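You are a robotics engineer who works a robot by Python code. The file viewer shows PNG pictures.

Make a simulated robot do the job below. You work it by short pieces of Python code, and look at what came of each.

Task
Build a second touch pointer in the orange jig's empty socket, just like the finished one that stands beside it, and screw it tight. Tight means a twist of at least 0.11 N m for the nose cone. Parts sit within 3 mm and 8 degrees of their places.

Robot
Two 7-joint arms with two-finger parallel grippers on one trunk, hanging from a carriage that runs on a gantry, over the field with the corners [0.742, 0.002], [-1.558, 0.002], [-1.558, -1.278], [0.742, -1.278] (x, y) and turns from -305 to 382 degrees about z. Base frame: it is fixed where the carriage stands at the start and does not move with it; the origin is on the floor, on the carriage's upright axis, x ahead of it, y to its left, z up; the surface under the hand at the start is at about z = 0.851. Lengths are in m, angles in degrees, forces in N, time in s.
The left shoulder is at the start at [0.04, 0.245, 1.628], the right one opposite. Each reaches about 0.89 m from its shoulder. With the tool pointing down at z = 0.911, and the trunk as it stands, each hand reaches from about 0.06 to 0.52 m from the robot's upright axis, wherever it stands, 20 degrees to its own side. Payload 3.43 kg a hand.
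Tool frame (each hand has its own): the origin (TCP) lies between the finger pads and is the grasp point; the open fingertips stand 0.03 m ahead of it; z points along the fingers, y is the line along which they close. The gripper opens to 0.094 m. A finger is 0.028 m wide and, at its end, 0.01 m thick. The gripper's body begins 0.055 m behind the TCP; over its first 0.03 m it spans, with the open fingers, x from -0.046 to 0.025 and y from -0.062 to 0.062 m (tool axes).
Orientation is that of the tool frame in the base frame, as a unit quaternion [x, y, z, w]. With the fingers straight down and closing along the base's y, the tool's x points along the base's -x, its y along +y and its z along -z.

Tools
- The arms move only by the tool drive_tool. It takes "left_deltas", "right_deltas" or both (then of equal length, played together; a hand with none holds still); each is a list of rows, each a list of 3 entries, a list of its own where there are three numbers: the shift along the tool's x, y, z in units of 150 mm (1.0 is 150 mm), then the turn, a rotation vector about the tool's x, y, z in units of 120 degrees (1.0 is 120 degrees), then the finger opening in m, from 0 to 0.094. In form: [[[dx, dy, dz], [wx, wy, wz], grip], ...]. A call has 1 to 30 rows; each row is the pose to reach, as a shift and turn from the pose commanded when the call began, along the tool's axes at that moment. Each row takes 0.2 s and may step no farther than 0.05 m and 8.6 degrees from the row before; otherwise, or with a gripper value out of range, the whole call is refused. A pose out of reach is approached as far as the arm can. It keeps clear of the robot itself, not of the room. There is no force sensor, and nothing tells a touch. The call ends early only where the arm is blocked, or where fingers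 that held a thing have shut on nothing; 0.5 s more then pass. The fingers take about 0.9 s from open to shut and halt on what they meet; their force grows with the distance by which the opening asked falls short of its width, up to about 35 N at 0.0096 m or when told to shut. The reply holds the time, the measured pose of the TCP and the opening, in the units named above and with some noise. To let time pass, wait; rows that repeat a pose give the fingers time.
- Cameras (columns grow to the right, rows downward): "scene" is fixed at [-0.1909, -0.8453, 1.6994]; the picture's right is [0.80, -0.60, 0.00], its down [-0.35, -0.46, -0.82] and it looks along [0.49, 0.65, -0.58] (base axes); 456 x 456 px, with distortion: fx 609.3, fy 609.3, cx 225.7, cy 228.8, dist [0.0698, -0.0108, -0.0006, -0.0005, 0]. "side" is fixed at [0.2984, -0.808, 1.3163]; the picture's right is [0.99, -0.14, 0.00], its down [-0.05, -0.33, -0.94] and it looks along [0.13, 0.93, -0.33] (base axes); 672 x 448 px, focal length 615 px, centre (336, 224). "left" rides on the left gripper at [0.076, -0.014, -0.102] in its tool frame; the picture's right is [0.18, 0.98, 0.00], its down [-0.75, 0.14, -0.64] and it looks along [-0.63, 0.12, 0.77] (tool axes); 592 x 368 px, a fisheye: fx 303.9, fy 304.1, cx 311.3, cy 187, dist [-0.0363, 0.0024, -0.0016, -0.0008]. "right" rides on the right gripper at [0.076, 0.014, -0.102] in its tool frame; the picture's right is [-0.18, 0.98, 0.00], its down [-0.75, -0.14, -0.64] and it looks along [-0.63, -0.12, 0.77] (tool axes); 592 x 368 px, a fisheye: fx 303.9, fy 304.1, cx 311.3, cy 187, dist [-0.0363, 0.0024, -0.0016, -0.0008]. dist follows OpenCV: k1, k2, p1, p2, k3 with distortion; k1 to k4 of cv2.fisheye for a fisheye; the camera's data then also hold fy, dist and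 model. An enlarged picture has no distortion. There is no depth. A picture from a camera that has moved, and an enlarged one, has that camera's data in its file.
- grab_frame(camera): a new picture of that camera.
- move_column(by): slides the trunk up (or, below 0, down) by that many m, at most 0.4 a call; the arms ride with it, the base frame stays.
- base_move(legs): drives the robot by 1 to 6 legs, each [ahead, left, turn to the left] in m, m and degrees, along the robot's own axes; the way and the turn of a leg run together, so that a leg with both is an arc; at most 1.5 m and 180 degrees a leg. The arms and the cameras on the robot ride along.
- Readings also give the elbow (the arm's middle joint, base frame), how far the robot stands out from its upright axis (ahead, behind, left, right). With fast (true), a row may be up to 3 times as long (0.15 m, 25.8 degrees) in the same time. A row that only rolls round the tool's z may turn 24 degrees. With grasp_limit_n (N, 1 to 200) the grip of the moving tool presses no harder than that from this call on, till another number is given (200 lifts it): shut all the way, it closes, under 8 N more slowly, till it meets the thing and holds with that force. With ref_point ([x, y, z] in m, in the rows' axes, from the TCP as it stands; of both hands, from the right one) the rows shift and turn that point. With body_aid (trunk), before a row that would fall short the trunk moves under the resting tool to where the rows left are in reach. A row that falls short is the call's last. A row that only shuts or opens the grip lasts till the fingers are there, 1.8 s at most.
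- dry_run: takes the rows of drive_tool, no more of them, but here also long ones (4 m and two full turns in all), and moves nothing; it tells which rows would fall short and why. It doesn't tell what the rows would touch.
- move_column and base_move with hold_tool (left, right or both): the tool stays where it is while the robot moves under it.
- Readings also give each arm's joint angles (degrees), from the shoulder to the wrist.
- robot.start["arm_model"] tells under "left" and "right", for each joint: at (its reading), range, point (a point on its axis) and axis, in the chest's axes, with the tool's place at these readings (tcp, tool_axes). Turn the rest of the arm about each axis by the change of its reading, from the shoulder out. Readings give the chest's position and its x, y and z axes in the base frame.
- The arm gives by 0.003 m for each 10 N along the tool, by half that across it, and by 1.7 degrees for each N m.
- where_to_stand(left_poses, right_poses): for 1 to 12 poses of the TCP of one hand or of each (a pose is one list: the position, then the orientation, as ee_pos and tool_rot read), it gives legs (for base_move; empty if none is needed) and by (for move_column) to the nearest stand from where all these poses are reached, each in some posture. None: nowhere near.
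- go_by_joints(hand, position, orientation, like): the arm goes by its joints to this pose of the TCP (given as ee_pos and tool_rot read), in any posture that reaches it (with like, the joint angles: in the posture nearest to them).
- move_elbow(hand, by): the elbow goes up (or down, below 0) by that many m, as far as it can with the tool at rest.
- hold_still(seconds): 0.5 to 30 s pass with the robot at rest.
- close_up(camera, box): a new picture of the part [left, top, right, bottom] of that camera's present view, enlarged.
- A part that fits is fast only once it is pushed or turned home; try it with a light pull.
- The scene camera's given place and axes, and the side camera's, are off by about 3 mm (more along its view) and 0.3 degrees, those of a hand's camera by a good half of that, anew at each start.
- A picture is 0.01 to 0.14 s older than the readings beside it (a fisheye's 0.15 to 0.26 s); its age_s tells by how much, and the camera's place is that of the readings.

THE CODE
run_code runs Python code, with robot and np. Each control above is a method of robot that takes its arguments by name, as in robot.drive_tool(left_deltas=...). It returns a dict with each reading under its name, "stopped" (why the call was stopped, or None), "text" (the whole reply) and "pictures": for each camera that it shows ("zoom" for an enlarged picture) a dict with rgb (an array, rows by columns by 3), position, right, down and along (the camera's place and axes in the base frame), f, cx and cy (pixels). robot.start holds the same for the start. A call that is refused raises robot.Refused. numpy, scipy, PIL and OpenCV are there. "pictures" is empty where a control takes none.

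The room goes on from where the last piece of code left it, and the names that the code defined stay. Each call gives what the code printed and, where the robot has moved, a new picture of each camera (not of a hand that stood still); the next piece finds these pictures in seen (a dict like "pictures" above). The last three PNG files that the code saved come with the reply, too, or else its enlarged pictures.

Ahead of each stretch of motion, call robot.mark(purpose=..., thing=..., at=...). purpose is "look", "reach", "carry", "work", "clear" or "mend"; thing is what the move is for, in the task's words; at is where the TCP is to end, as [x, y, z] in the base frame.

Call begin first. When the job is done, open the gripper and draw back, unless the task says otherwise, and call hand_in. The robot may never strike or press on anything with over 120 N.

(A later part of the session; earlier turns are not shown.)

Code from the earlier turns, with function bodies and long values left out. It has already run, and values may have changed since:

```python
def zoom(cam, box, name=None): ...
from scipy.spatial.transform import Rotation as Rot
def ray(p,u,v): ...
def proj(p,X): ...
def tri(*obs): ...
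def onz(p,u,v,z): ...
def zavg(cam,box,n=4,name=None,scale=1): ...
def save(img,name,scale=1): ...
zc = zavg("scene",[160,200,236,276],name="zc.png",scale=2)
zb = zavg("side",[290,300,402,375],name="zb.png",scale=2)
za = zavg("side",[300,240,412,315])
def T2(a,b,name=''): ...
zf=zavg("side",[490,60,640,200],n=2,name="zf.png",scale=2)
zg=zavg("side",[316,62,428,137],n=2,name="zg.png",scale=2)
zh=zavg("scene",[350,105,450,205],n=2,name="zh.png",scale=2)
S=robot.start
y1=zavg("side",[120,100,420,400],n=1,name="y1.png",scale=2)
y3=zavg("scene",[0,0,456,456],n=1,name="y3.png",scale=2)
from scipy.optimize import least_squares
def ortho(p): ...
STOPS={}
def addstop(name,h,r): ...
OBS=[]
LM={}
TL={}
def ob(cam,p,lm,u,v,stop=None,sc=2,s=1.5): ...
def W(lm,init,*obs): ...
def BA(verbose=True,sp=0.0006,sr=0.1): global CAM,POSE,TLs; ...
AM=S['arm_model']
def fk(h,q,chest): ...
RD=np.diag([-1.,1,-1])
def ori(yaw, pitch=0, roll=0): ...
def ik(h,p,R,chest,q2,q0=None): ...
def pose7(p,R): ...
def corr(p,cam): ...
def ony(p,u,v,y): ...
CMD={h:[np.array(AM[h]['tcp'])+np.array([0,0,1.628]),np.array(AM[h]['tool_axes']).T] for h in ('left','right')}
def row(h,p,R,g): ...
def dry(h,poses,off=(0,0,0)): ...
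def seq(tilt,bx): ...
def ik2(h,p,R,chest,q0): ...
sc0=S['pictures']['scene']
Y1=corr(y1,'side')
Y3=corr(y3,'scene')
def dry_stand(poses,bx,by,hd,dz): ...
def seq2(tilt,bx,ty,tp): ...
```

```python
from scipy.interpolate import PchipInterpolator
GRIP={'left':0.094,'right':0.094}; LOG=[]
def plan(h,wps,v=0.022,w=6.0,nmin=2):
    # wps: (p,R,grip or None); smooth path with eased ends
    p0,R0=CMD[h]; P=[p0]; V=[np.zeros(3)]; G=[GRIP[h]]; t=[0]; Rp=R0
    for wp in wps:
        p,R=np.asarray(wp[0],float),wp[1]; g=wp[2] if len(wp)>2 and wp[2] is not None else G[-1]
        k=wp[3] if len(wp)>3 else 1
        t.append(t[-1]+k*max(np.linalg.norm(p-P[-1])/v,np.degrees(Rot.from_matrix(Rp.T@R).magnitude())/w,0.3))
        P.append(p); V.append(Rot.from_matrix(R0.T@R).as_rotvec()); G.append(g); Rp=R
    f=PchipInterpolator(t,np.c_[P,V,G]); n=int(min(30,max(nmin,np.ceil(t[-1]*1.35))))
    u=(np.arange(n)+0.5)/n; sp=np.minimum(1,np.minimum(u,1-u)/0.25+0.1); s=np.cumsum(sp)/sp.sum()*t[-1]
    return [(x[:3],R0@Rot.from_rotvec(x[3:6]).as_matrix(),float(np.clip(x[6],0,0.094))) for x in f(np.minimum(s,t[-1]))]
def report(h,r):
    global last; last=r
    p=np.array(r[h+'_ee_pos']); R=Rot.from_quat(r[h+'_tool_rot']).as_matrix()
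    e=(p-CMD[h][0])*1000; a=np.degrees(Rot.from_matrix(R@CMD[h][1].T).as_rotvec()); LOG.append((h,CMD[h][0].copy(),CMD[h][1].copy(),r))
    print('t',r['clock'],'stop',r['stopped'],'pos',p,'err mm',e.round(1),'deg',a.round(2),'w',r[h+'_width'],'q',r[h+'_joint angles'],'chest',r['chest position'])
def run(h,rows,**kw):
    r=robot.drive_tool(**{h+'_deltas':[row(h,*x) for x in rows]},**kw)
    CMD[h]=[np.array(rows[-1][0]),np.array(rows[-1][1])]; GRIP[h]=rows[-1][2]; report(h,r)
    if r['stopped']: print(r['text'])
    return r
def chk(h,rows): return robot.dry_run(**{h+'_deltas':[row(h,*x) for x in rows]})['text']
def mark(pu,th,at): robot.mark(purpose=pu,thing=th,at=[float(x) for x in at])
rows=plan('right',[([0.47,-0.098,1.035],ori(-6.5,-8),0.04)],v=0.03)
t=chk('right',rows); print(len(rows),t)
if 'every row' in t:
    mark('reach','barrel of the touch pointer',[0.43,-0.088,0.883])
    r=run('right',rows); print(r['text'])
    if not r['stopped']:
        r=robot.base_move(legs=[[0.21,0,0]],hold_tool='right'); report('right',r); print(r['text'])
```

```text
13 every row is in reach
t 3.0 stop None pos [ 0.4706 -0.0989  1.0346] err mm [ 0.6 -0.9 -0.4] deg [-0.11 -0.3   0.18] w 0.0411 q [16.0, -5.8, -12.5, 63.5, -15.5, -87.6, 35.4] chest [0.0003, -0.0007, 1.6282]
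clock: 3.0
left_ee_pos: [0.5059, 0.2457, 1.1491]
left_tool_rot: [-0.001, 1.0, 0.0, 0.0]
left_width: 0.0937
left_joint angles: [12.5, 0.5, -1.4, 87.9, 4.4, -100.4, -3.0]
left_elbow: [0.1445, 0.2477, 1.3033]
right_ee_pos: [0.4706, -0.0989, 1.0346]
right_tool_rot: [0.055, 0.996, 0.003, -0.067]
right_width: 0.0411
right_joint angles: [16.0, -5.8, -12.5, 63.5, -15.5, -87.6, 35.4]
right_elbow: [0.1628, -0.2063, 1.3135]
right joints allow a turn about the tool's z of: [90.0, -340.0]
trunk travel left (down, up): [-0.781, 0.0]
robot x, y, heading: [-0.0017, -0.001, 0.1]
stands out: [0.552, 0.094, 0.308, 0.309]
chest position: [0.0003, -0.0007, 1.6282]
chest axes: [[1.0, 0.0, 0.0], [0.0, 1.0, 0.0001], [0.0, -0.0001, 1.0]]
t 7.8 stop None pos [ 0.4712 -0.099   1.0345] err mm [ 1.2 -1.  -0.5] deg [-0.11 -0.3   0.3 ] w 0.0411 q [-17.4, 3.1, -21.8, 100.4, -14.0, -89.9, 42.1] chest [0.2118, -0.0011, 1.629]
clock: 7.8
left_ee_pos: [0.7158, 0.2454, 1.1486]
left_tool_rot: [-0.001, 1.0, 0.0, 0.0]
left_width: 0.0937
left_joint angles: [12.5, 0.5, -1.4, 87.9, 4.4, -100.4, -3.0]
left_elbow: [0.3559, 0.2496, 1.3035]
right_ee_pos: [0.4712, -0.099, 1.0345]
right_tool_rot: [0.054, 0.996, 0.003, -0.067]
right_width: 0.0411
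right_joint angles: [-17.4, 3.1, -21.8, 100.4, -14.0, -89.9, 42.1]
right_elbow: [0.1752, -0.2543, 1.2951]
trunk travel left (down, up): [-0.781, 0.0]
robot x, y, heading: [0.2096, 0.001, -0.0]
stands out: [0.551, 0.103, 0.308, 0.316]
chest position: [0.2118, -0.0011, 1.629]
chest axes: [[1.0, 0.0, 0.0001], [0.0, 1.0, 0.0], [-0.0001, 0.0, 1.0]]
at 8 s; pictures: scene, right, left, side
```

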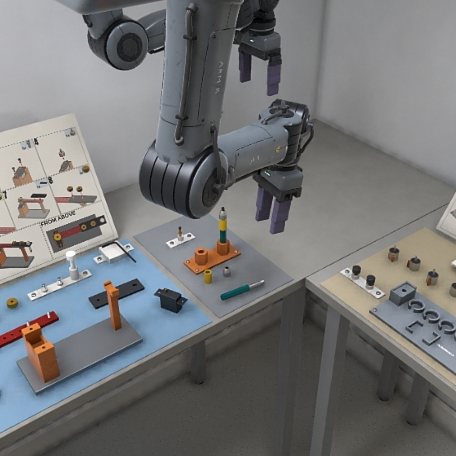

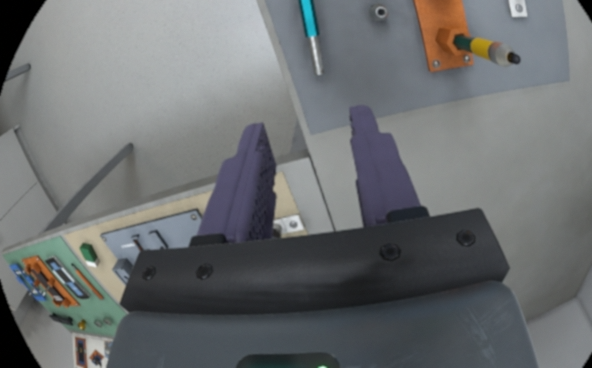

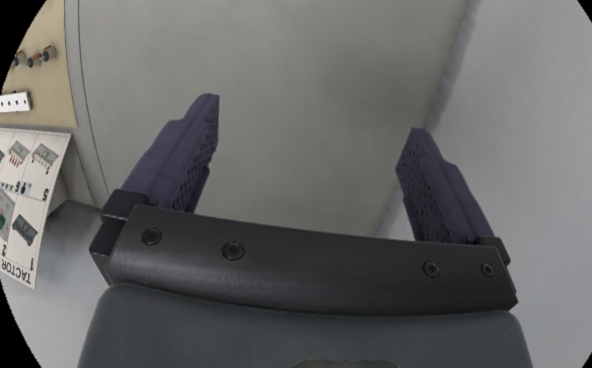

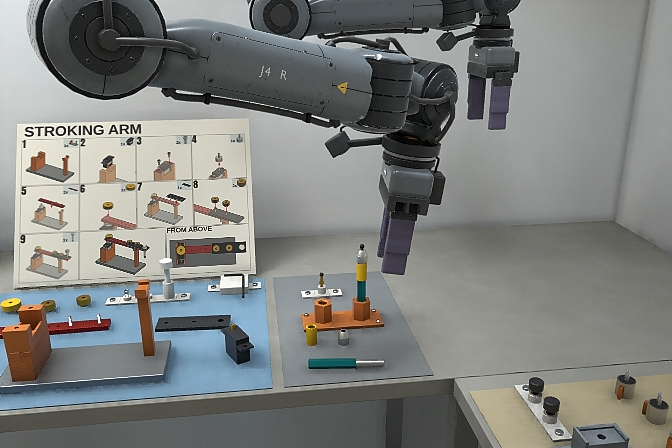

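```python
addstop('R1','right',last)
h1=zavg("right",[290,0,400,60],n=1,name="h1.png",scale=2)
h2=zavg("right",[400,0,530,60],n=1,name="h2.png",scale=2)
s1=zavg("side",[345,195,457,280],n=1,name="s1.png",scale=2)
for z in (h1,h2):
    q=corr(z,'R1'); print({l:tuple(int(x) for x in (2*proj(q,X)).round()) for l,X in LM.items() if (abs(proj(q,X)-296)<296).all()})
def toolpt(st,l): return POSE[st][0]+POSE[st][1]@(TLs[l]+[0,TL[l][2]*STOPS[st][3]/2,0])
```

```text
Traceback (most recent call last):
  File "code15", line 7, in <module>
    q=corr(z,'R1'); print({l:tuple(int(x) for x in (2*proj(q,X)).round()) for l,X in LM.items() if (abs(proj(q,X)-296)<296).all()})
  File "code9", line 25, in corr
    else: m=CAM[STOPS[cam][0]]; o=POSE[cam][0]+POSE[cam][1]@m[0]; R=POSE[cam][1]@m[1]
                                  ~~~~^^^^^
KeyError: 'R1'
at 8 s; pictures: h1.png, h2.png, s1.png
```

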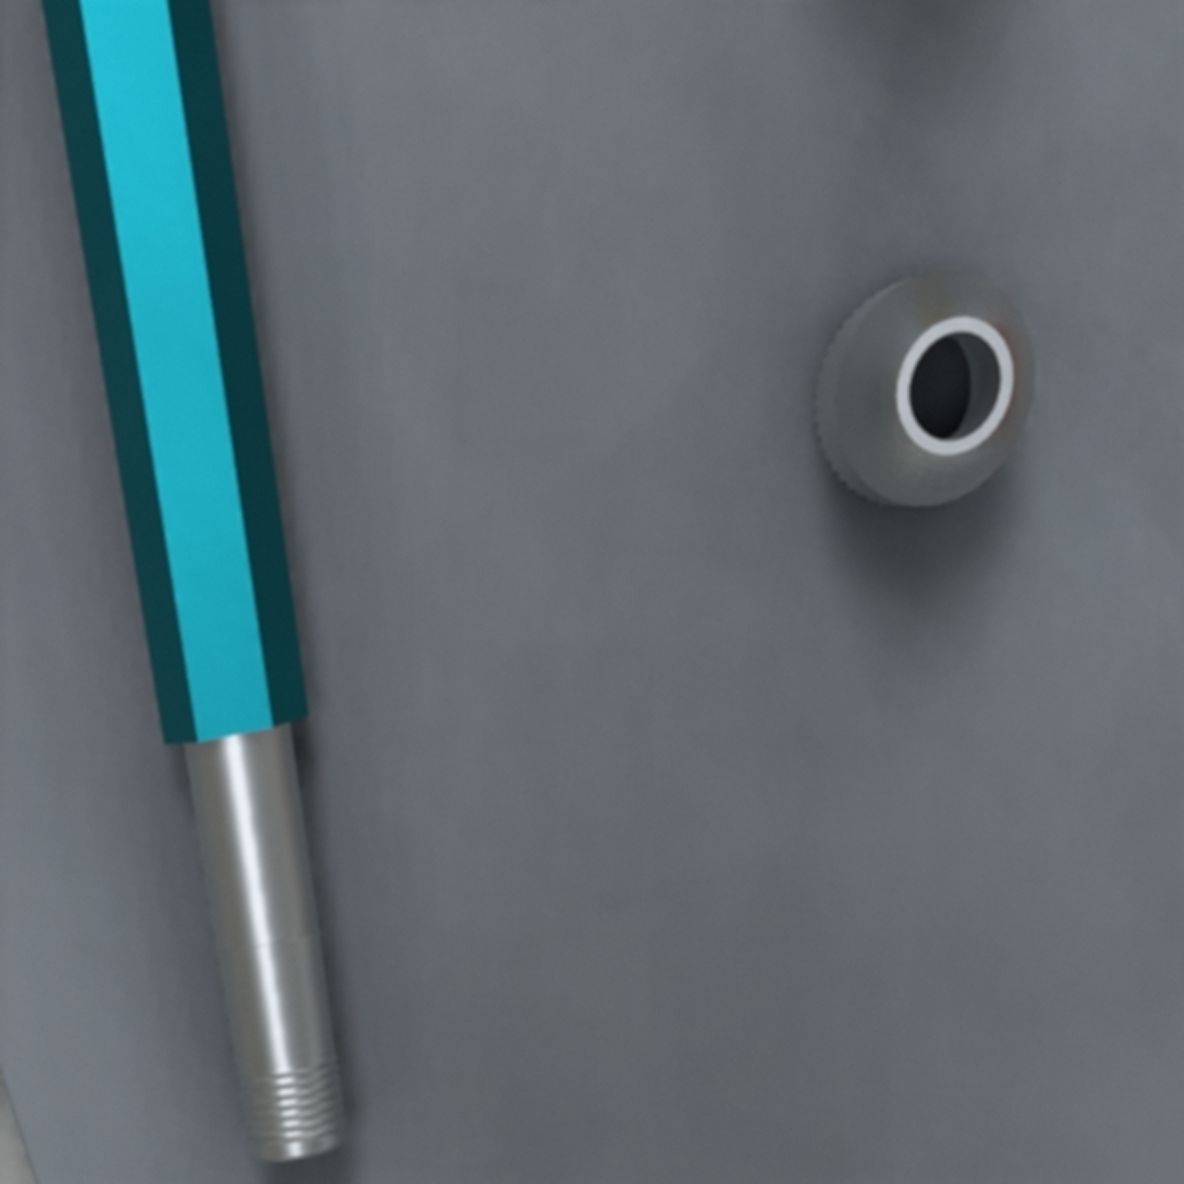

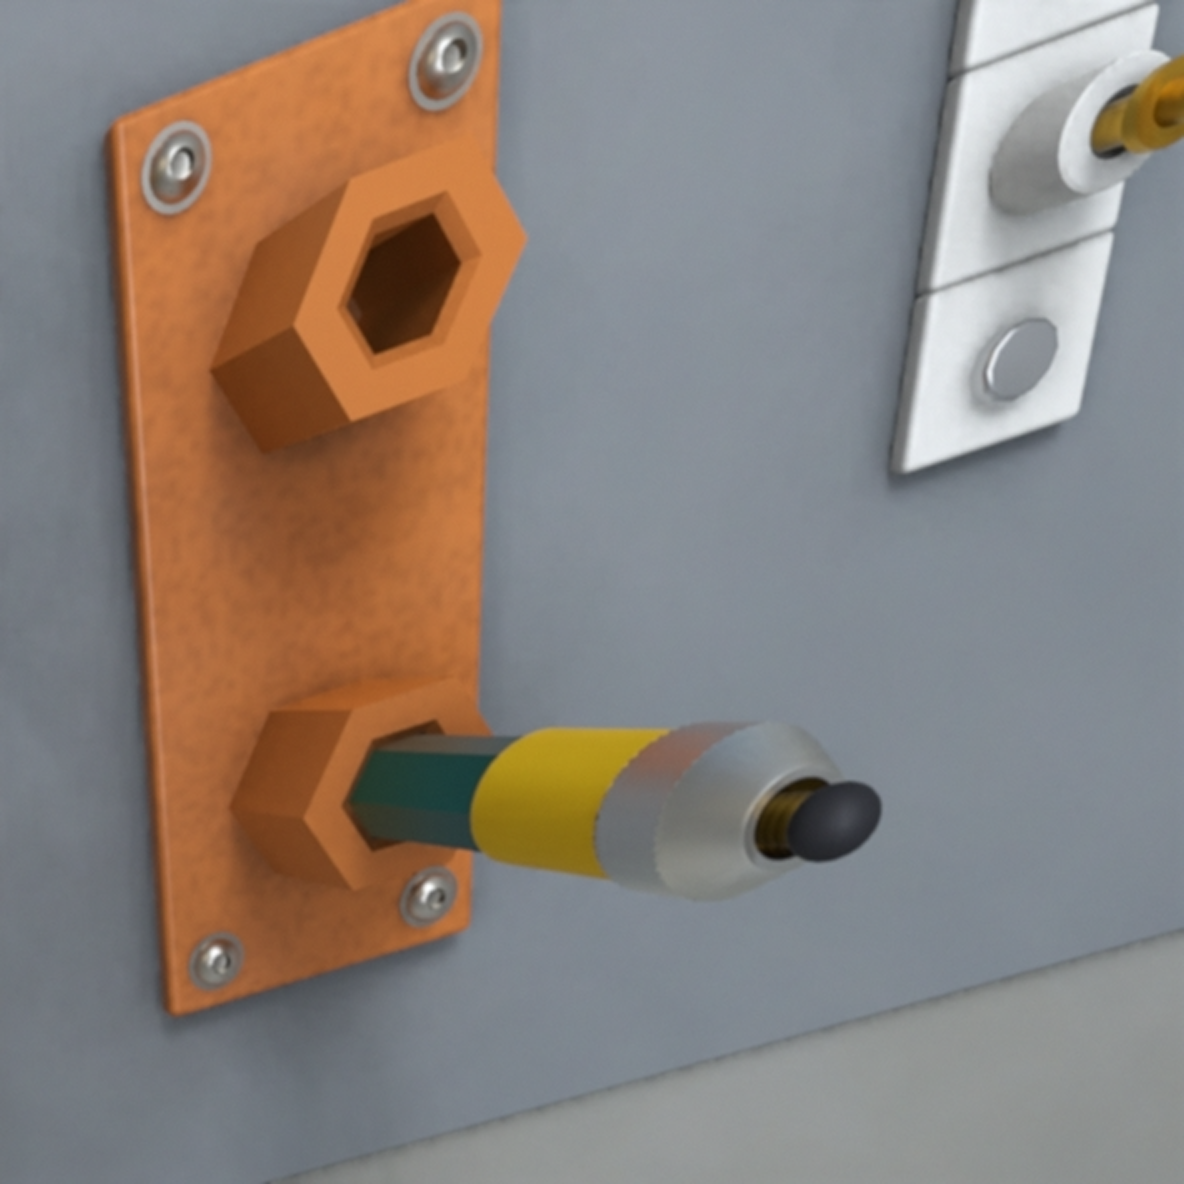

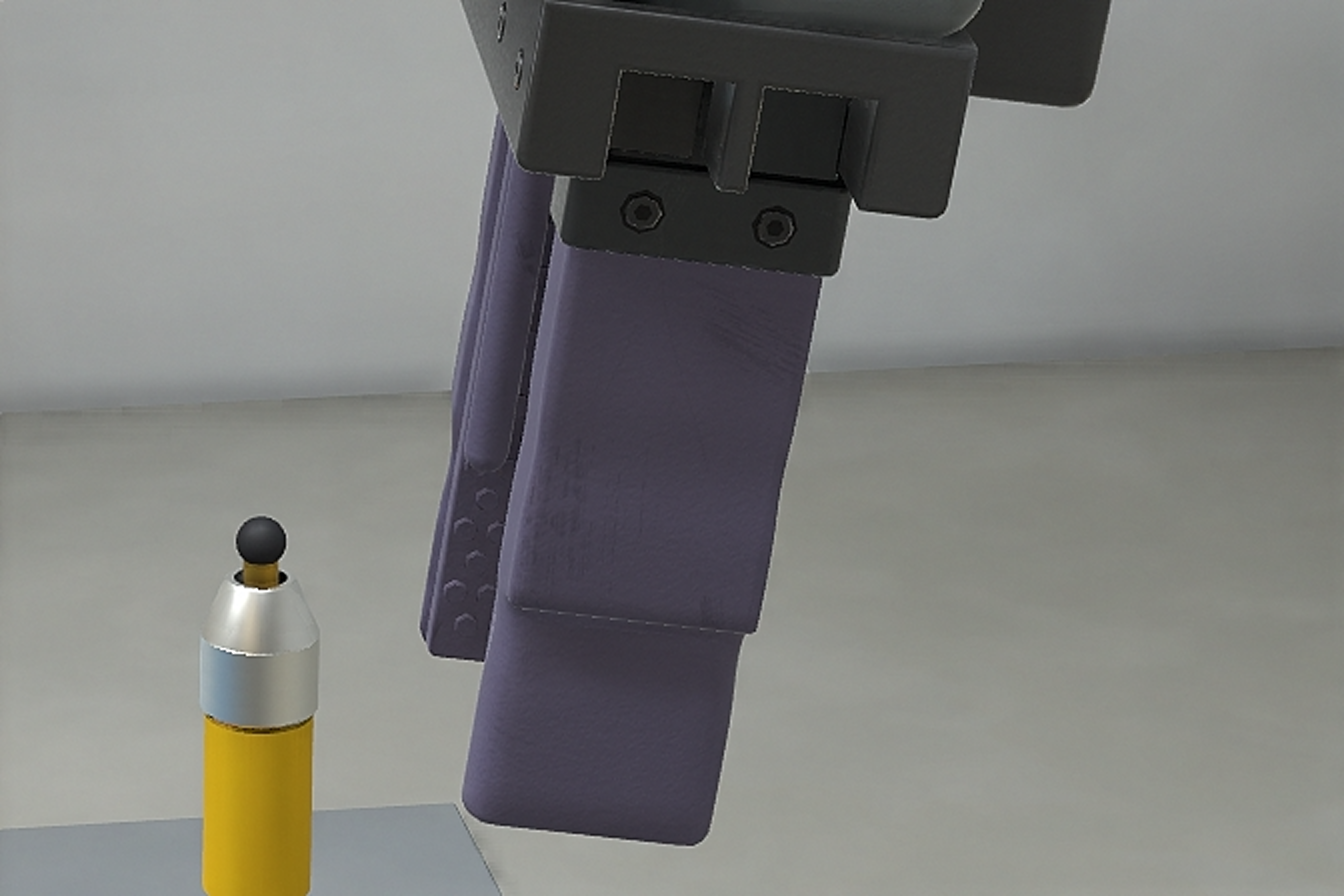

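```python
def addstop(name,h,r):
    STOPS[name]=(h,np.array(r[h+'_ee_pos']),Rot.from_quat(r[h+'_tool_rot']).as_matrix(),r[h+'_width']); POSE[name]=STOPS[name][1:3]
addstop('R1','right',last)
def toolpt(st,l): return POSE[st][0]+POSE[st][1]@(TLs[l]+[0,TL[l][2]*STOPS[st][3]/2,0])
def obs(cam,p,d,stop=None,s=2):
    for l,(u,v) in d.items(): ob(cam,p,l,u,v,stop=stop,s=s)
W('s+y',[.3975,.055,.889],('scene',zc,444,576))
W('sc--',[.374,.023,.862],('scene',zc,444,828))
W('b7',[.428,-.081,.8585])
W('holder',[.4075,.141,.869],('side',za,263,556),('scene',zc,242,428))
obs('R1',h1,{'b1':(273,726),'b2':(198,741),'b3':(164,744),'cone':(955,386)})
del LM['b7']
obs('R1',h2,{'ballF':(835,821),'sc+-':(220,961),'sc++':(435,897),'sc-+':(452,53),'sc--':(181,161),'s-y':(294,326),'s-x-y':(348,180),'s+x-y':(353,420),'s+y':(528,238),'holder':(1116,121)})
TL['fs+']=(np.array([0.0074,-0.0147,-0.048]),0.001,-1); TL['fs-']=(np.array([-0.0074,-0.0147,-0.048]),0.001,-1)
obs('side',zf,{'fs+':(862,214),'fs-':(977,211)},'R0'); obs('scene',zh,{'fs+':(727,399),'fs-':(784,374)},'R0'); obs('side',zg,{'fs+':(685,280),'fs-':(796,278)},'L0')
obs('side',s1,{'fs+':(642,211),'fs-':(774,228),'pad++':(430,655),'scr0':(518,68),'scr1':(502,22)},'R1')
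BA()
c1=zavg("scene",[215,165,305,255],n=1,name="c1.png",scale=2)
print({l:(2*proj(corr(c1,'scene'),toolpt('R1',l))).round() for l in TL})
H=corr(h1,'R1'); zt=LM['b1'][2]
a=[onz(H,u/2,v/2,zt) for u,v in ((80,0),(168,0),(198,741),(273,726))]; print(a); d=(a[2]+a[3]-a[0]-a[1])/2; print(np.degrees(np.arctan2(d[1],d[0])))
print([onz(H,u/2,v/2,zt-0.006) for u,v in ((164,744),(307,717),(254,1150),(343,1135))])
```

```text
side [ 2.   4.2 -3.8] [ 0.16 -0.03  0.11]
scene [ 1.3  2.8 -1. ] [ 0.09 -0.28  0.08]
left [-3.1 -0.4  2.4] [-0.02 -0.27  0.16]
right [ 0.9  0.4 -0.4] [0.21 0.08 0.33]
L0 [-0.8 -0.4 -0.6] [0.02 0.02 0.18]
R0 [ 0.1  0.2 -0.1] [0.04 0.04 0.01]
R1 [0.5 0.  0.8] [-0.13 -0.06 -0.01]
ballF [0.4569 0.0421 0.9767] [0.6 0.6 0.6]
ballT [0.407  0.1417 0.89  ] [0.7 1.1 0.9]
pl+- [0.4885 0.0164 0.8573] [0.7 0.7 0.7]
pl-- [0.3657 0.016  0.8579] [0.7 0.9 0.9]
sc+- [0.4808 0.024  0.8611] [0.7 0.7 0.7]
sc++ [0.4808 0.0602 0.861 ] [0.7 0.7 0.7]
sc-+ [0.3731 0.0596 0.8614] [0.7 0.8 0.8]
mat++ [0.5269 0.2264 0.8517] [0.8 1.  0.8]
mat+- [ 0.5259 -0.1198  0.8513] [0.8 0.8 0.8]
mat-+ [0.3269 0.2249 0.8517] [1.  1.8 0.9]
mat-- [ 0.3278 -0.1195  0.8518] [0.9 1.2 0.9]
sleeve [ 0.3738 -0.0164  0.8802] [0.7 0.9 0.8]
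cone [ 0.4196 -0.0217  0.872 ] [0.7 0.6 0.7]
s-y [0.3973 0.0272 0.8881] [0.7 0.8 0.8]
s-x-y [0.3847 0.0342 0.8882] [0.7 0.7 0.8]
s+x-y [0.4097 0.0349 0.8877] [0.7 0.7 0.7]
b1 [ 0.4276 -0.0839  0.8637] [0.7 0.6 0.7]
b2 [ 0.4267 -0.0908  0.8638] [0.7 0.6 0.7]
b3 [ 0.4262 -0.0942  0.8577] [0.7 0.6 0.7]
b4 [ 0.3645 -0.0769  0.8642] [0.7 0.8 0.8]
b5 [ 0.3636 -0.0833  0.864 ] [0.7 0.8 0.8]
b6 [ 0.3631 -0.0868  0.858 ] [0.7 0.8 0.8]
sheetTR [0.2976 0.3848 1.1146] [1.2 3.  1.4]
sheetBR [0.2971 0.2415 0.854 ] [1.2 2.8 1.9]
servo [ 0.2633 -0.0286  0.8977] [0.9 1.9 1.5]
post [ 0.1479 -0.0174  0.9673] [0.9 1.7 1.3]
whiteknob [0.1515 0.1615 0.9223] [1.  2.3 1.6]
tan1 [ 0.5603 -0.1627  0.8519] [0.9 0.9 0.9]
tan2 [ 0.904  -0.1632  0.8517] [2.1 1.4 1. ]
s+y [0.3972 0.0569 0.8875] [0.7 0.8 0.9]
sc-- [0.3731 0.0238 0.8613] [0.7 0.7 0.9]
holder [0.4069 0.1414 0.8679] [0.7 1.  0.9]
  big ('side', 'mat+-', None) [ 2.2 -1.3]
  big ('scene', 's-y', None) [-4.1 -0.7]
rms 0.5832629485771134
{'pad--': array([666., 650.]), 'pad-+': array([545., 546.]), 'pad+-': array([554., 679.]), 'pad++': array([433., 570.]), 'scr0': array([636., 303.]), 'scr1': array([581., 259.]), 'scr2': array([452., 155.]), 'scr3': array([402., 113.]), 'fs+': array([689., 356.]), 'fs-': array([755., 343.])}
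[array([ 0.3729, -0.0843,  0.8637]), array([ 0.375 , -0.0774,  0.8637]), array([ 0.4267, -0.0908,  0.8637]), array([ 0.4275, -0.0838,  0.8637])]
-6.943170537846606
[array([ 0.4263, -0.0942,  0.8577]), array([ 0.4281, -0.0807,  0.8577]), array([ 0.4635, -0.0964,  0.8577]), array([ 0.4647, -0.0874,  0.8577])]
at 8 s; pictures: c1.png
```

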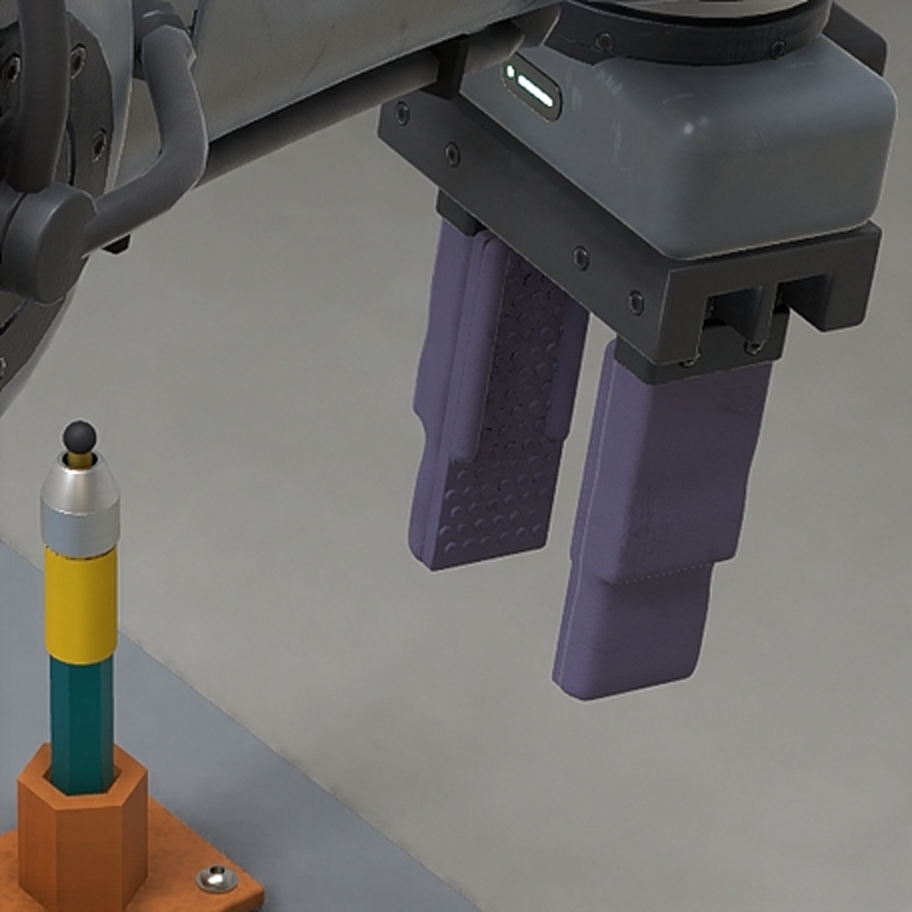

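```python
OBS[:]=[o for o in OBS if o[:2]!=('scene','s-y')]
obs('scene',c1,{'pad-+':(545,546),'pad+-':(553,680),'pad++':(432,570),'scr0':(635,302),'scr1':(580,258),'scr2':(452,154),'scr3':(402,113)},'R1',1.5)
BA(verbose=['b1','b2','s-y','s+y'])
TILT=42; ang=-6.8; ax=np.array([np.cos(np.radians(ang)),np.sin(np.radians(ang)),0])
Rg=ori(ang,-TILT)
bnd=(LM['b1']+LM['b2'])/2-[0,0,0.006]
corner=bnd-0.009*ax-[0,0,0.0046]
pg=corner-Rg@np.array([-0.0133,0,0.030]); print(pg)
CMD['right'][0]=CMD['right'][0]+[0.001,-0.0007,0]
rows=plan('right',[(pg+[0.010,-0.001,0.05],ori(ang,-TILT+8),0.036),(pg+[0,0,0.015],Rg,0.034,1.5)])
t=chk('right',rows); print(len(rows),t)
if 'every row' in t:
    mark('reach','barrel of the touch pointer',pg)
    r=run('right',rows); addstop('R2','right',last)
    h3=zavg("right",[230,60,390,220],n=1,name="h3.png",scale=2)
    s2=zavg("side",[295,305,407,380],n=1,name="s2.png",scale=2)
    c2=zavg("scene",[205,235,281,311],n=1,name="c2.png",scale=2)
    print({l:(2*proj(corr(c2,'scene'),toolpt('R2',l))).round() for l in TL})
    print({l:(2*proj(corr(s2,'side'),toolpt('R2',l))).round() for l in TL})
    print({l:(2*proj(corr(h3,'R2'),LM[l])).round() for l in LM if l[0]=='b' and len(l)==2})
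```

```text
side [ 2.   4.1 -3.8] [ 0.16 -0.03  0.1 ]
scene [ 1.5  2.7 -1.1] [ 0.09 -0.29  0.07]
left [-3.1 -0.4  2.4] [-0.01 -0.28  0.17]
right [ 0.9  0.4 -0.4] [0.21 0.08 0.33]
L0 [-0.8 -0.4 -0.5] [0.02 0.02 0.18]
R0 [ 0.1  0.2 -0.1] [0.04 0.03 0.  ]
R1 [0.5 0.1 0.8] [-0.11 -0.06 -0.  ]
s-y [0.3973 0.0276 0.8879] [0.7 0.7 0.7]
b1 [ 0.4276 -0.0839  0.8637] [0.7 0.6 0.7]
b2 [ 0.4267 -0.0908  0.8638] [0.7 0.6 0.7]
s+y [0.3972 0.0569 0.8875] [0.7 0.8 0.9]
  big ('side', 'mat+-', None) [ 2.2 -1.3]
rms 0.5100946748177326
[ 0.4284 -0.0874  0.8843]
10 every row is in reach
t 10.2 stop None pos [ 0.4296 -0.0866  0.9002] err mm [1.2 0.8 0.9] deg [ 0.04 -0.49  0.27] w 0.0352 q [6.0, -10.1, -4.1, 40.9, -13.2, -88.1, 28.2] chest [0.2118, -0.0012, 1.629]
{'pad--': array([536., 647.]), 'pad-+': array([426., 531.]), 'pad+-': array([437., 610.]), 'pad++': array([327., 490.]), 'scr0': array([788., 215.]), 'scr1': array([730., 159.]), 'scr2': array([591.,  26.]), 'scr3': array([536., -26.]), 'fs+': array([777., 302.]), 'fs-': array([831., 327.])}
{'pad--': array([679., 691.]), 'pad-+': array([663., 523.]), 'pad+-': array([496., 559.]), 'pad++': array([488., 391.]), 'scr0': array([1017.,    7.]), 'scr1': array([1002.,  -69.]), 'scr2': array([ 967., -242.]), 'scr3': array([ 954., -308.]), 'fs+': array([1030.,  176.]), 'fs-': array([1133.,  259.])}
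{'b1': array([679., 857.]), 'b2': array([594., 868.]), 'b3': array([562., 878.]), 'b4': array([560.,  89.]), 'b5': array([484., 104.]), 'b6': array([456., 142.])}
at 10 s; pictures: scene, right, side, h3.png, s2.png, c2.png
```

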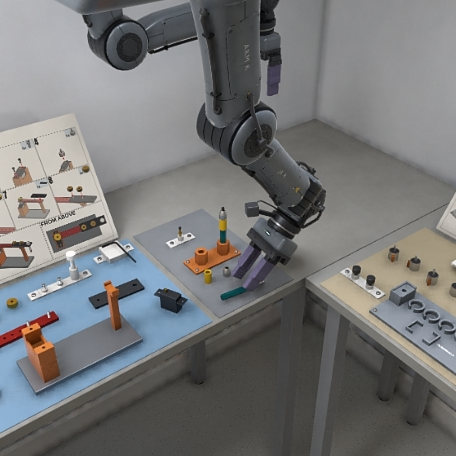

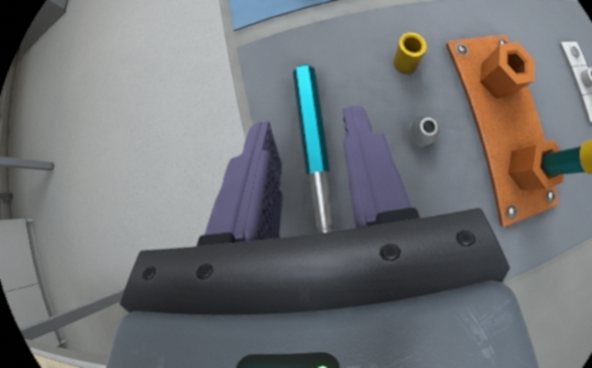

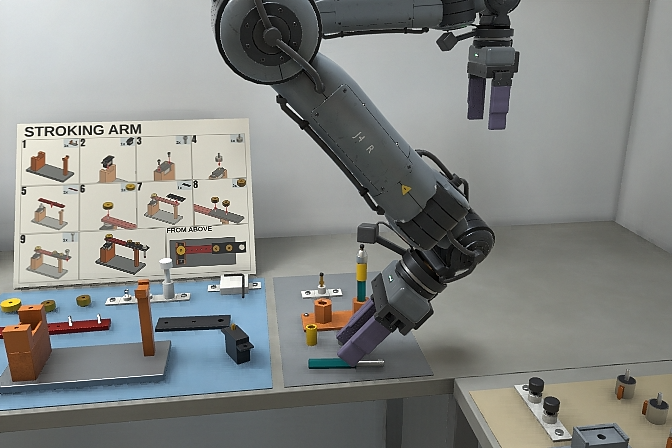

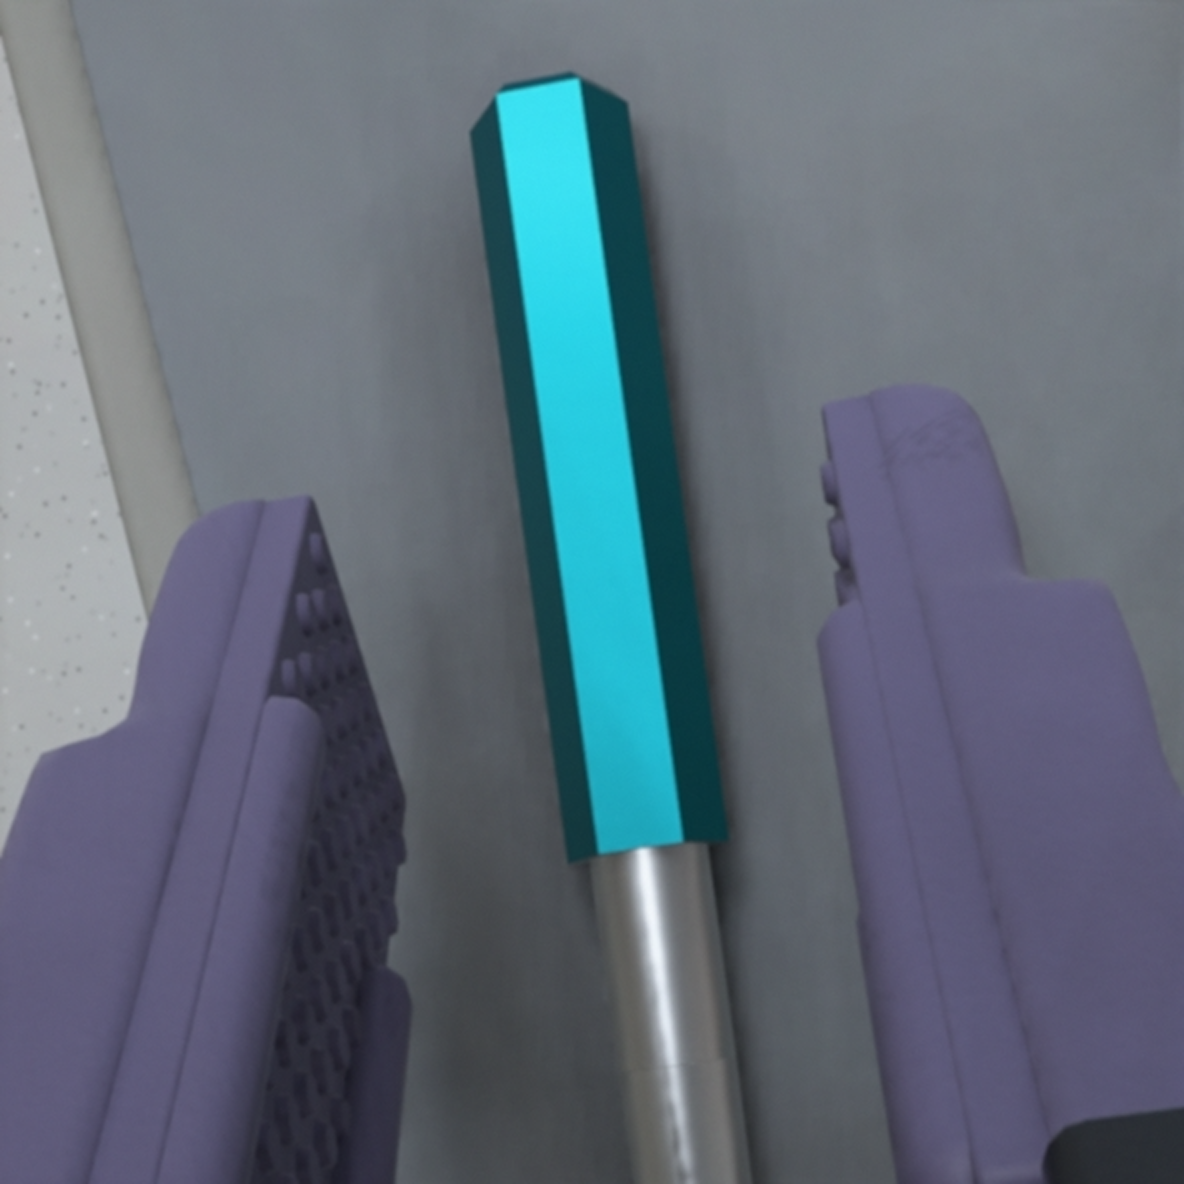

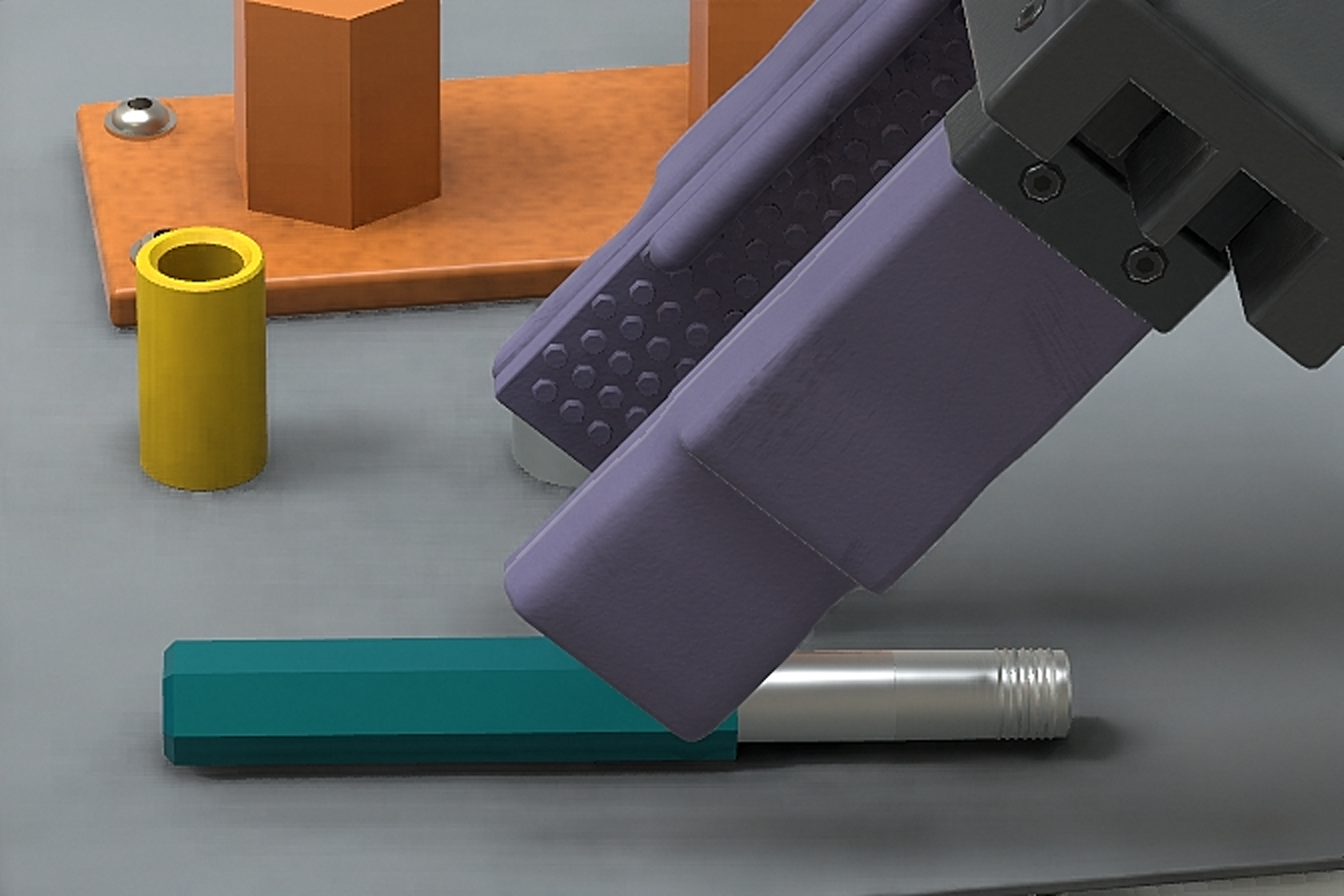

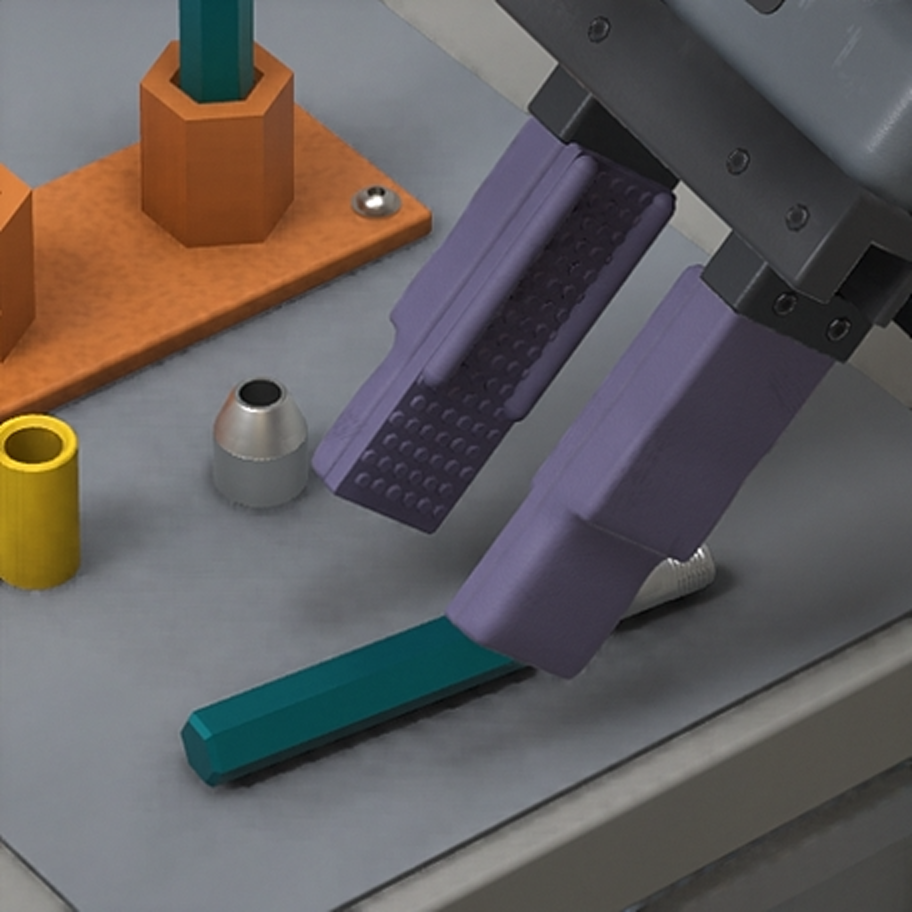

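```python
obs('R2',h3,{'b1':(683,842),'b2':(599,853),'b3':(568,863),'b4':(580,78),'b5':(497,94),'b6':(470,132)})
obs('R2',h3,{'pad+-':(312,497),'pad++':(822,407),'pad--':(406,800)},'R2',3)
obs('side',s2,{'fs+':(1042,182),'fs-':(1145,264),'pad++':(497,399),'scr0':(1029,13)},'R2',1.5)
obs('scene',c2,{'pad-+':(432,533),'pad++':(333,492),'pad+-':(445,612),'scr0':(797,216),'scr1':(738,160),'scr2':(599,29),'fs+':(785,303),'fs-':(839,328)},'R2',1.5)
BA(verbose=['b1','b2','b4','b5'],sp=0.0008,sr=0.2)
h4=zavg("right",[385,20,545,160],n=1,name="h4.png",scale=2)
def pred(p,cam,stop=None):
    q=corr(p,cam); c=np.array(p['rgb'].shape[1::-1])/2
    src=LM if stop is None else {l:toolpt(stop,l) for l in TL}
    print({l:tuple(int(x) for x in (2*proj(q,X)).round()) for l,X in src.items() if (abs(proj(q,X)-c)<c).all() and (X-q['position'])@q['along']>0})
pred(h4,'R2')
```

```text
side [ 1.9  5.1 -3.9] [ 0.16 -0.03  0.13]
scene [ 1.8  4.  -1.2] [ 0.07 -0.28  0.11]
left [-3.2 -0.4  2.4] [ 0.01 -0.25  0.09]
right [ 0.8  0.4 -0.5] [0.24 0.04 0.26]
L0 [-1.  -0.6 -0.5] [-0.01  0.01  0.29]
R0 [-0.2  0.5 -0.1] [-0.    0.03  0.07]
R1 [0.3 0.3 1. ] [-0.19 -0.08  0.06]
R2 [ 0.7 -0.5 -0.1] [0.06 0.11 0.01]
b1 [ 0.4273 -0.0838  0.8642] [0.6 0.6 0.6]
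b2 [ 0.4263 -0.0906  0.8642] [0.6 0.6 0.6]
b4 [ 0.3645 -0.0761  0.8641] [0.6 0.6 0.7]
b5 [ 0.3636 -0.0829  0.8642] [0.6 0.6 0.7]
  big ('R0', 'pad--', 'R0') [ 0.  -2.5]
rms 0.5117232585519234
{'pl--': (358, 470), 'sc-+': (743, 397), 'sleeve': (173, 511), 'cone': (214, 915), 's-y': (673, 546), 's-x-y': (706, 412), 's+x-y': (781, 637), 's+y': (968, 458), 'sc--': (448, 489)}
at 10 s; pictures: h4.png
```

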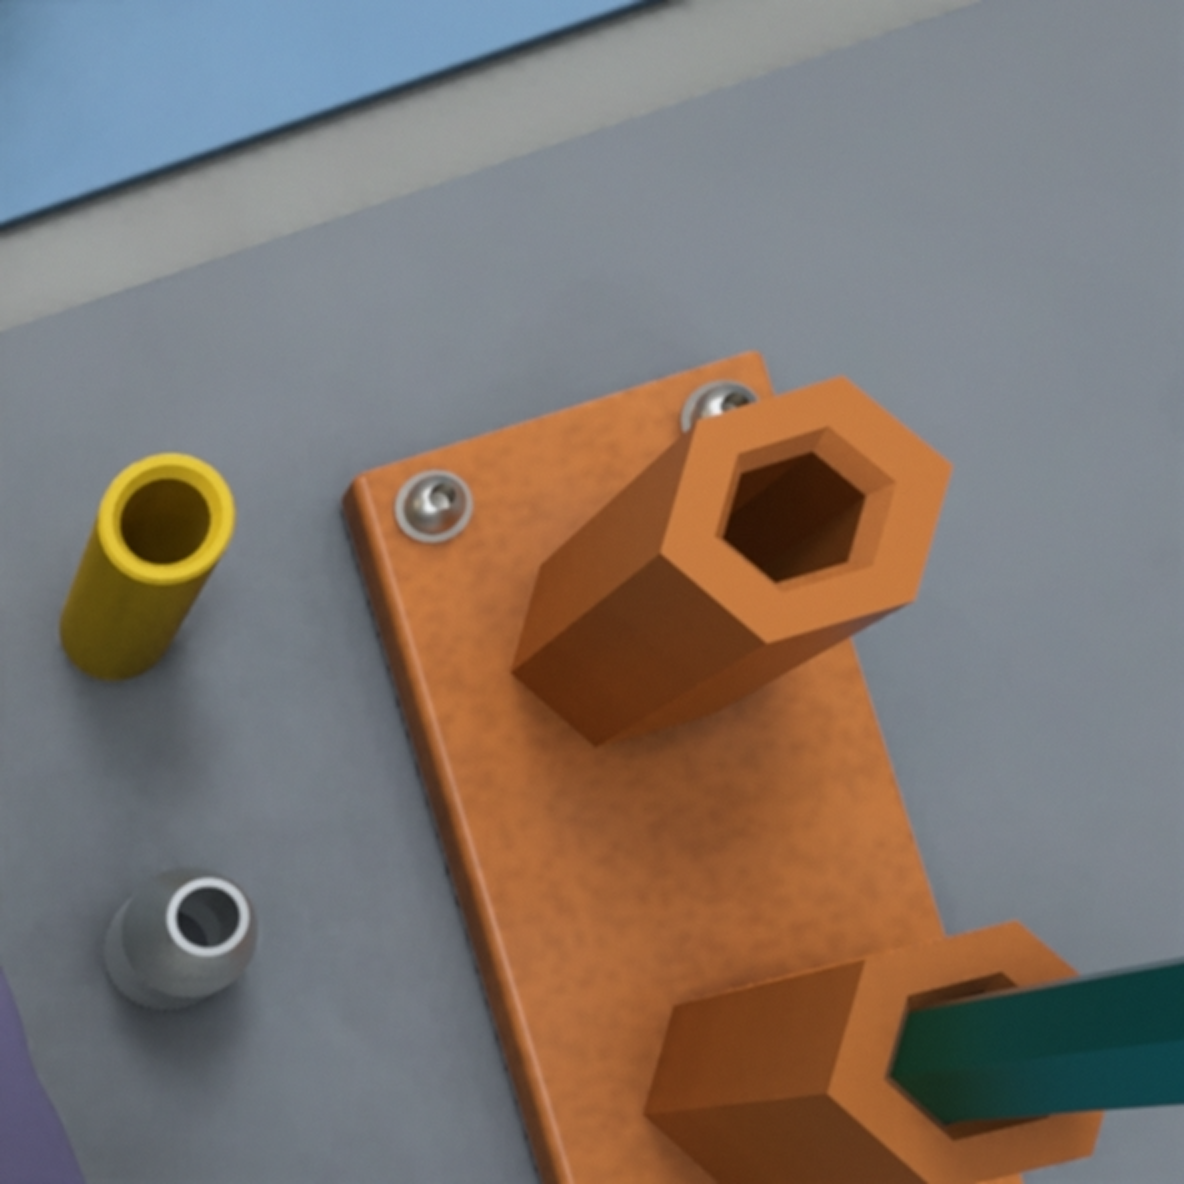

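```python
W('s-x+y',[.3847,.0495,.888],('scene',zc,414,620)); W('s+x+y',[.4097,.0495,.888],('scene',zc,526,570))
OBS[:]=[o for o in OBS if o[:2] not in (('scene','s+y'),('scene','s-x+y'),('scene','s+x+y'))]
obs('scene',zc,{'s-x+y':(414,620),'s+y':(444,576),'s+x+y':(526,570)})
W('sb-y',[.3973,.0276,.858],('side',zb,411,288),('scene',zc,542,781))
W('sb+x-y',[.41,.035,.858],('side',zb,500,256))
W('sb-x-y',[.385,.035,.858],('side',zb,308,268),('scene',zc,465,785))
W('f-y',[.457,.0276,.888],('side',zb,875,48)); W('f-x-y',[.445,.035,.888],('side',zb,769,29),('scene',zc,725,538))
obs('R1',h2,{'sb-y':(213,371),'sb+x-y':(266,453),'f-y':(303,818),'f-x-y':(351,709)})
obs('R2',h4,{'sleeve':(167,517),'cone':(208,917),'sc--':(442,494),'sc-+':(735,402),'s-y':(661,553),'s-x-y':(697,421),'s+x-y':(767,643),'s+y':(953,465),'s-x+y':(842,376),'s+x+y':(917,599),'sb-y':(512,671),'sb+x-y':(596,746),'sb-x-y':(539,566),'f-y':(828,1094),'f-x-y':(865,960)})
BA(verbose=[l for l in LM if l[0] in 'sbcfm'],sp=0.0008,sr=0.2)
def eul(R): # yaw, pitch, roll of ori()
    y,p,r=Rot.from_matrix(R@RD).as_euler('ZYX',degrees=True); return np.array([y,-p,r])
print(POSE['R2'][0],eul(POSE['R2'][1]),CMD['right'][0])
print(toolpt('R2','pad--'),toolpt('R2','pad-+'))
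SC=np.mean([LM[l] for l in ('s-y','s+y','s-x-y','s+x+y','s+x-y','s-x+y')],0); print('socket',SC)
H=corr(h4,'R2'); ch=np.array([onz(H,u/2,v/2,SC[2]) for u,v in ((738,454),(828,427),(895,481),(873,563),(779,591),(716,535))]); print(ch.mean(0),np.linalg.norm(ch-ch.mean(0),axis=1),np.degrees(np.arctan2(*(ch-ch.mean(0))[:,1::-1].T)))
for dz in (0.001,0.002,0.003):
    ch=np.array([onz(H,u/2,v/2,SC[2]-dz) for u,v in ((741,473),(813,452),(865,497),(849,560),(776,581),(724,537))]); print(dz,ch.mean(0),np.linalg.norm(ch-ch.mean(0),axis=1))
```

```text
side [ 2.1  5.4 -3.7] [ 0.14 -0.04  0.14]
scene [ 2.5  4.1 -1.1] [ 0.05 -0.3   0.1 ]
left [-3.1 -0.6  2.3] [-0.01 -0.21  0.09]
right [ 1.3  0.3 -0.7] [0.16 0.13 0.24]
L0 [-1.  -0.7 -0.7] [-0.01  0.02  0.29]
R0 [-0.2  0.6 -0.1] [0.01 0.03 0.08]
R1 [0.3 0.3 0.8] [-0.08 -0.06  0.11]
R2 [ 0.6 -0.6  0.2] [-0.12 -0.01 -0.16]
ballF [0.4566 0.0422 0.977 ] [0.6 0.6 0.6]
ballT [0.4067 0.1416 0.8904] [0.7 1.1 0.8]
sc+- [0.4804 0.0241 0.8614] [0.7 0.7 0.7]
sc++ [0.4805 0.0602 0.8613] [0.7 0.7 0.7]
sc-+ [0.3728 0.0596 0.8619] [0.7 0.7 0.7]
mat++ [0.5265 0.2262 0.852 ] [0.8 1.  0.8]
mat+- [ 0.5255 -0.1195  0.8516] [0.7 0.8 0.8]
mat-+ [0.3268 0.2248 0.852 ] [1.  1.8 0.9]
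mat-- [ 0.3277 -0.1191  0.8521] [0.8 1.2 0.9]
sleeve [ 0.3736 -0.0167  0.8807] [0.6 0.7 0.7]
cone [ 0.4192 -0.0218  0.8724] [0.6 0.6 0.6]
s-y [0.397  0.0274 0.8883] [0.6 0.7 0.7]
s-x-y [0.3845 0.0342 0.8886] [0.6 0.7 0.7]
s+x-y [0.4094 0.0347 0.8882] [0.6 0.7 0.7]
b1 [ 0.4273 -0.0837  0.8642] [0.6 0.6 0.6]
b2 [ 0.4264 -0.0906  0.8642] [0.6 0.6 0.6]
b3 [ 0.4259 -0.094   0.8581] [0.6 0.6 0.6]
b4 [ 0.3644 -0.076   0.8641] [0.6 0.6 0.7]
b5 [ 0.3635 -0.0828  0.8642] [0.6 0.6 0.7]
b6 [ 0.3631 -0.0862  0.8581] [0.6 0.6 0.7]
sheetTR [0.2976 0.3843 1.1147] [1.3 3.  1.3]
sheetBR [0.297  0.2412 0.8545] [1.2 2.8 1.9]
servo [ 0.2632 -0.0285  0.8982] [0.9 1.9 1.5]
s+y [0.3968 0.0566 0.8881] [0.6 0.8 0.8]
sc-- [0.3729 0.0238 0.8618] [0.7 0.7 0.8]
s-x+y [0.3845 0.0488 0.8886] [0.7 0.8 0.8]
s+x+y [0.4094 0.049  0.8887] [0.6 0.8 0.8]
sb-y [0.397  0.0277 0.8586] [0.7 0.7 0.7]
sb+x-y [0.4094 0.0351 0.8583] [0.7 0.7 0.7]
sb-x-y [0.3846 0.0343 0.859 ] [0.7 0.7 0.7]
f-y [0.4566 0.0273 0.8885] [0.6 0.7 0.7]
f-x-y [0.4441 0.0344 0.8886] [0.6 0.7 0.7]
  big ('R0', 'pad--', 'R0') [ 0.1 -2.7]
  big ('side', 'pad++', 'R2') [-0.5 -2.7]
rms 0.5570840047651093
[ 0.4302 -0.0872  0.9004] [ -6.2349 -41.512    0.3942] [ 0.4284 -0.0874  0.8993]
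[ 0.4187 -0.104   0.8696] [ 0.4227 -0.0677  0.8691]
socket [0.3969 0.0418 0.8884]
[0.3968 0.0417 0.8884] [0.0089 0.0088 0.009  0.0089 0.009  0.0089] [-149.3806  149.5601   90.4208   31.4214  -31.4069  -89.7815]
0.001 [0.397  0.0414 0.8874] [0.0072 0.0071 0.007  0.0071 0.007  0.0071]
0.002 [0.3967 0.0422 0.8864] [0.0072 0.0071 0.0071 0.0072 0.0071 0.0071]
0.003 [0.3964 0.043  0.8854] [0.0073 0.0072 0.0071 0.0072 0.0071 0.0072]
at 10 s; pictures: none, as the robot has not moved
```

```python
def sync(st): CMD[STOPS[st][0]]=[POSE[st][0].copy(),POSE[st][1].copy()]
sync('R2')
ang=-6.95; ax=np.array([np.cos(np.radians(ang)),np.sin(np.radians(ang)),0]); Rg=ori(ang,-TILT)
bnd=(LM['b1']+LM['b2'])/2-[0,0,0.006]
corner=bnd-0.009*ax-[0,0,0.0047]
pg=corner-Rg@np.array([-0.0133,0,0.030]); print(pg)
rows=plan('right',[(pg,Rg,0.024)],v=0.006)
r=run('right',rows)
r=run('right',[(pg,Rg,0.0)],grasp_limit_n=20)
addstop('R3','right',last)
h5=zavg("right",[230,60,390,220],n=1,name="h5.png",scale=2)
s3=zavg("side",[295,305,407,380],n=1,name="s3.png",scale=2)
pred(h5,'R3'); pred(s3,'side','R3')
```

```text
[ 0.428  -0.0873  0.8847]
t 11.7 stop None pos [ 0.4267 -0.0878  0.8835] err mm [-1.3 -0.5 -1.2] deg [-0.34  0.19 -0.04] w 0.023 q [10.6, -10.2, -4.1, 30.8, -11.2, -82.9, 27.2] chest [0.2118, -0.0011, 1.629]
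t 12.8 stop None pos [ 0.427  -0.0881  0.8835] err mm [-1.  -0.8 -1.2] deg [-0.44  0.2  -0.  ] w 0.0123 q [10.6, -10.2, -4.1, 30.7, -11.2, -82.9, 27.2] chest [0.2118, -0.0011, 1.629]
{'b1': (692, 868), 'b2': (598, 881), 'b3': (565, 892), 'b4': (572, 21), 'b5': (481, 39), 'b6': (453, 85)}
{'pad--': (652, 777), 'pad-+': (646, 716), 'pad+-': (473, 644), 'pad++': (471, 581), 'scr0': (1000, 159), 'scr1': (986, 82), 'fs+': (1002, 275), 'fs-': (1103, 357)}
at 13 s; pictures: scene, right, side, h5.png, s3.png
```

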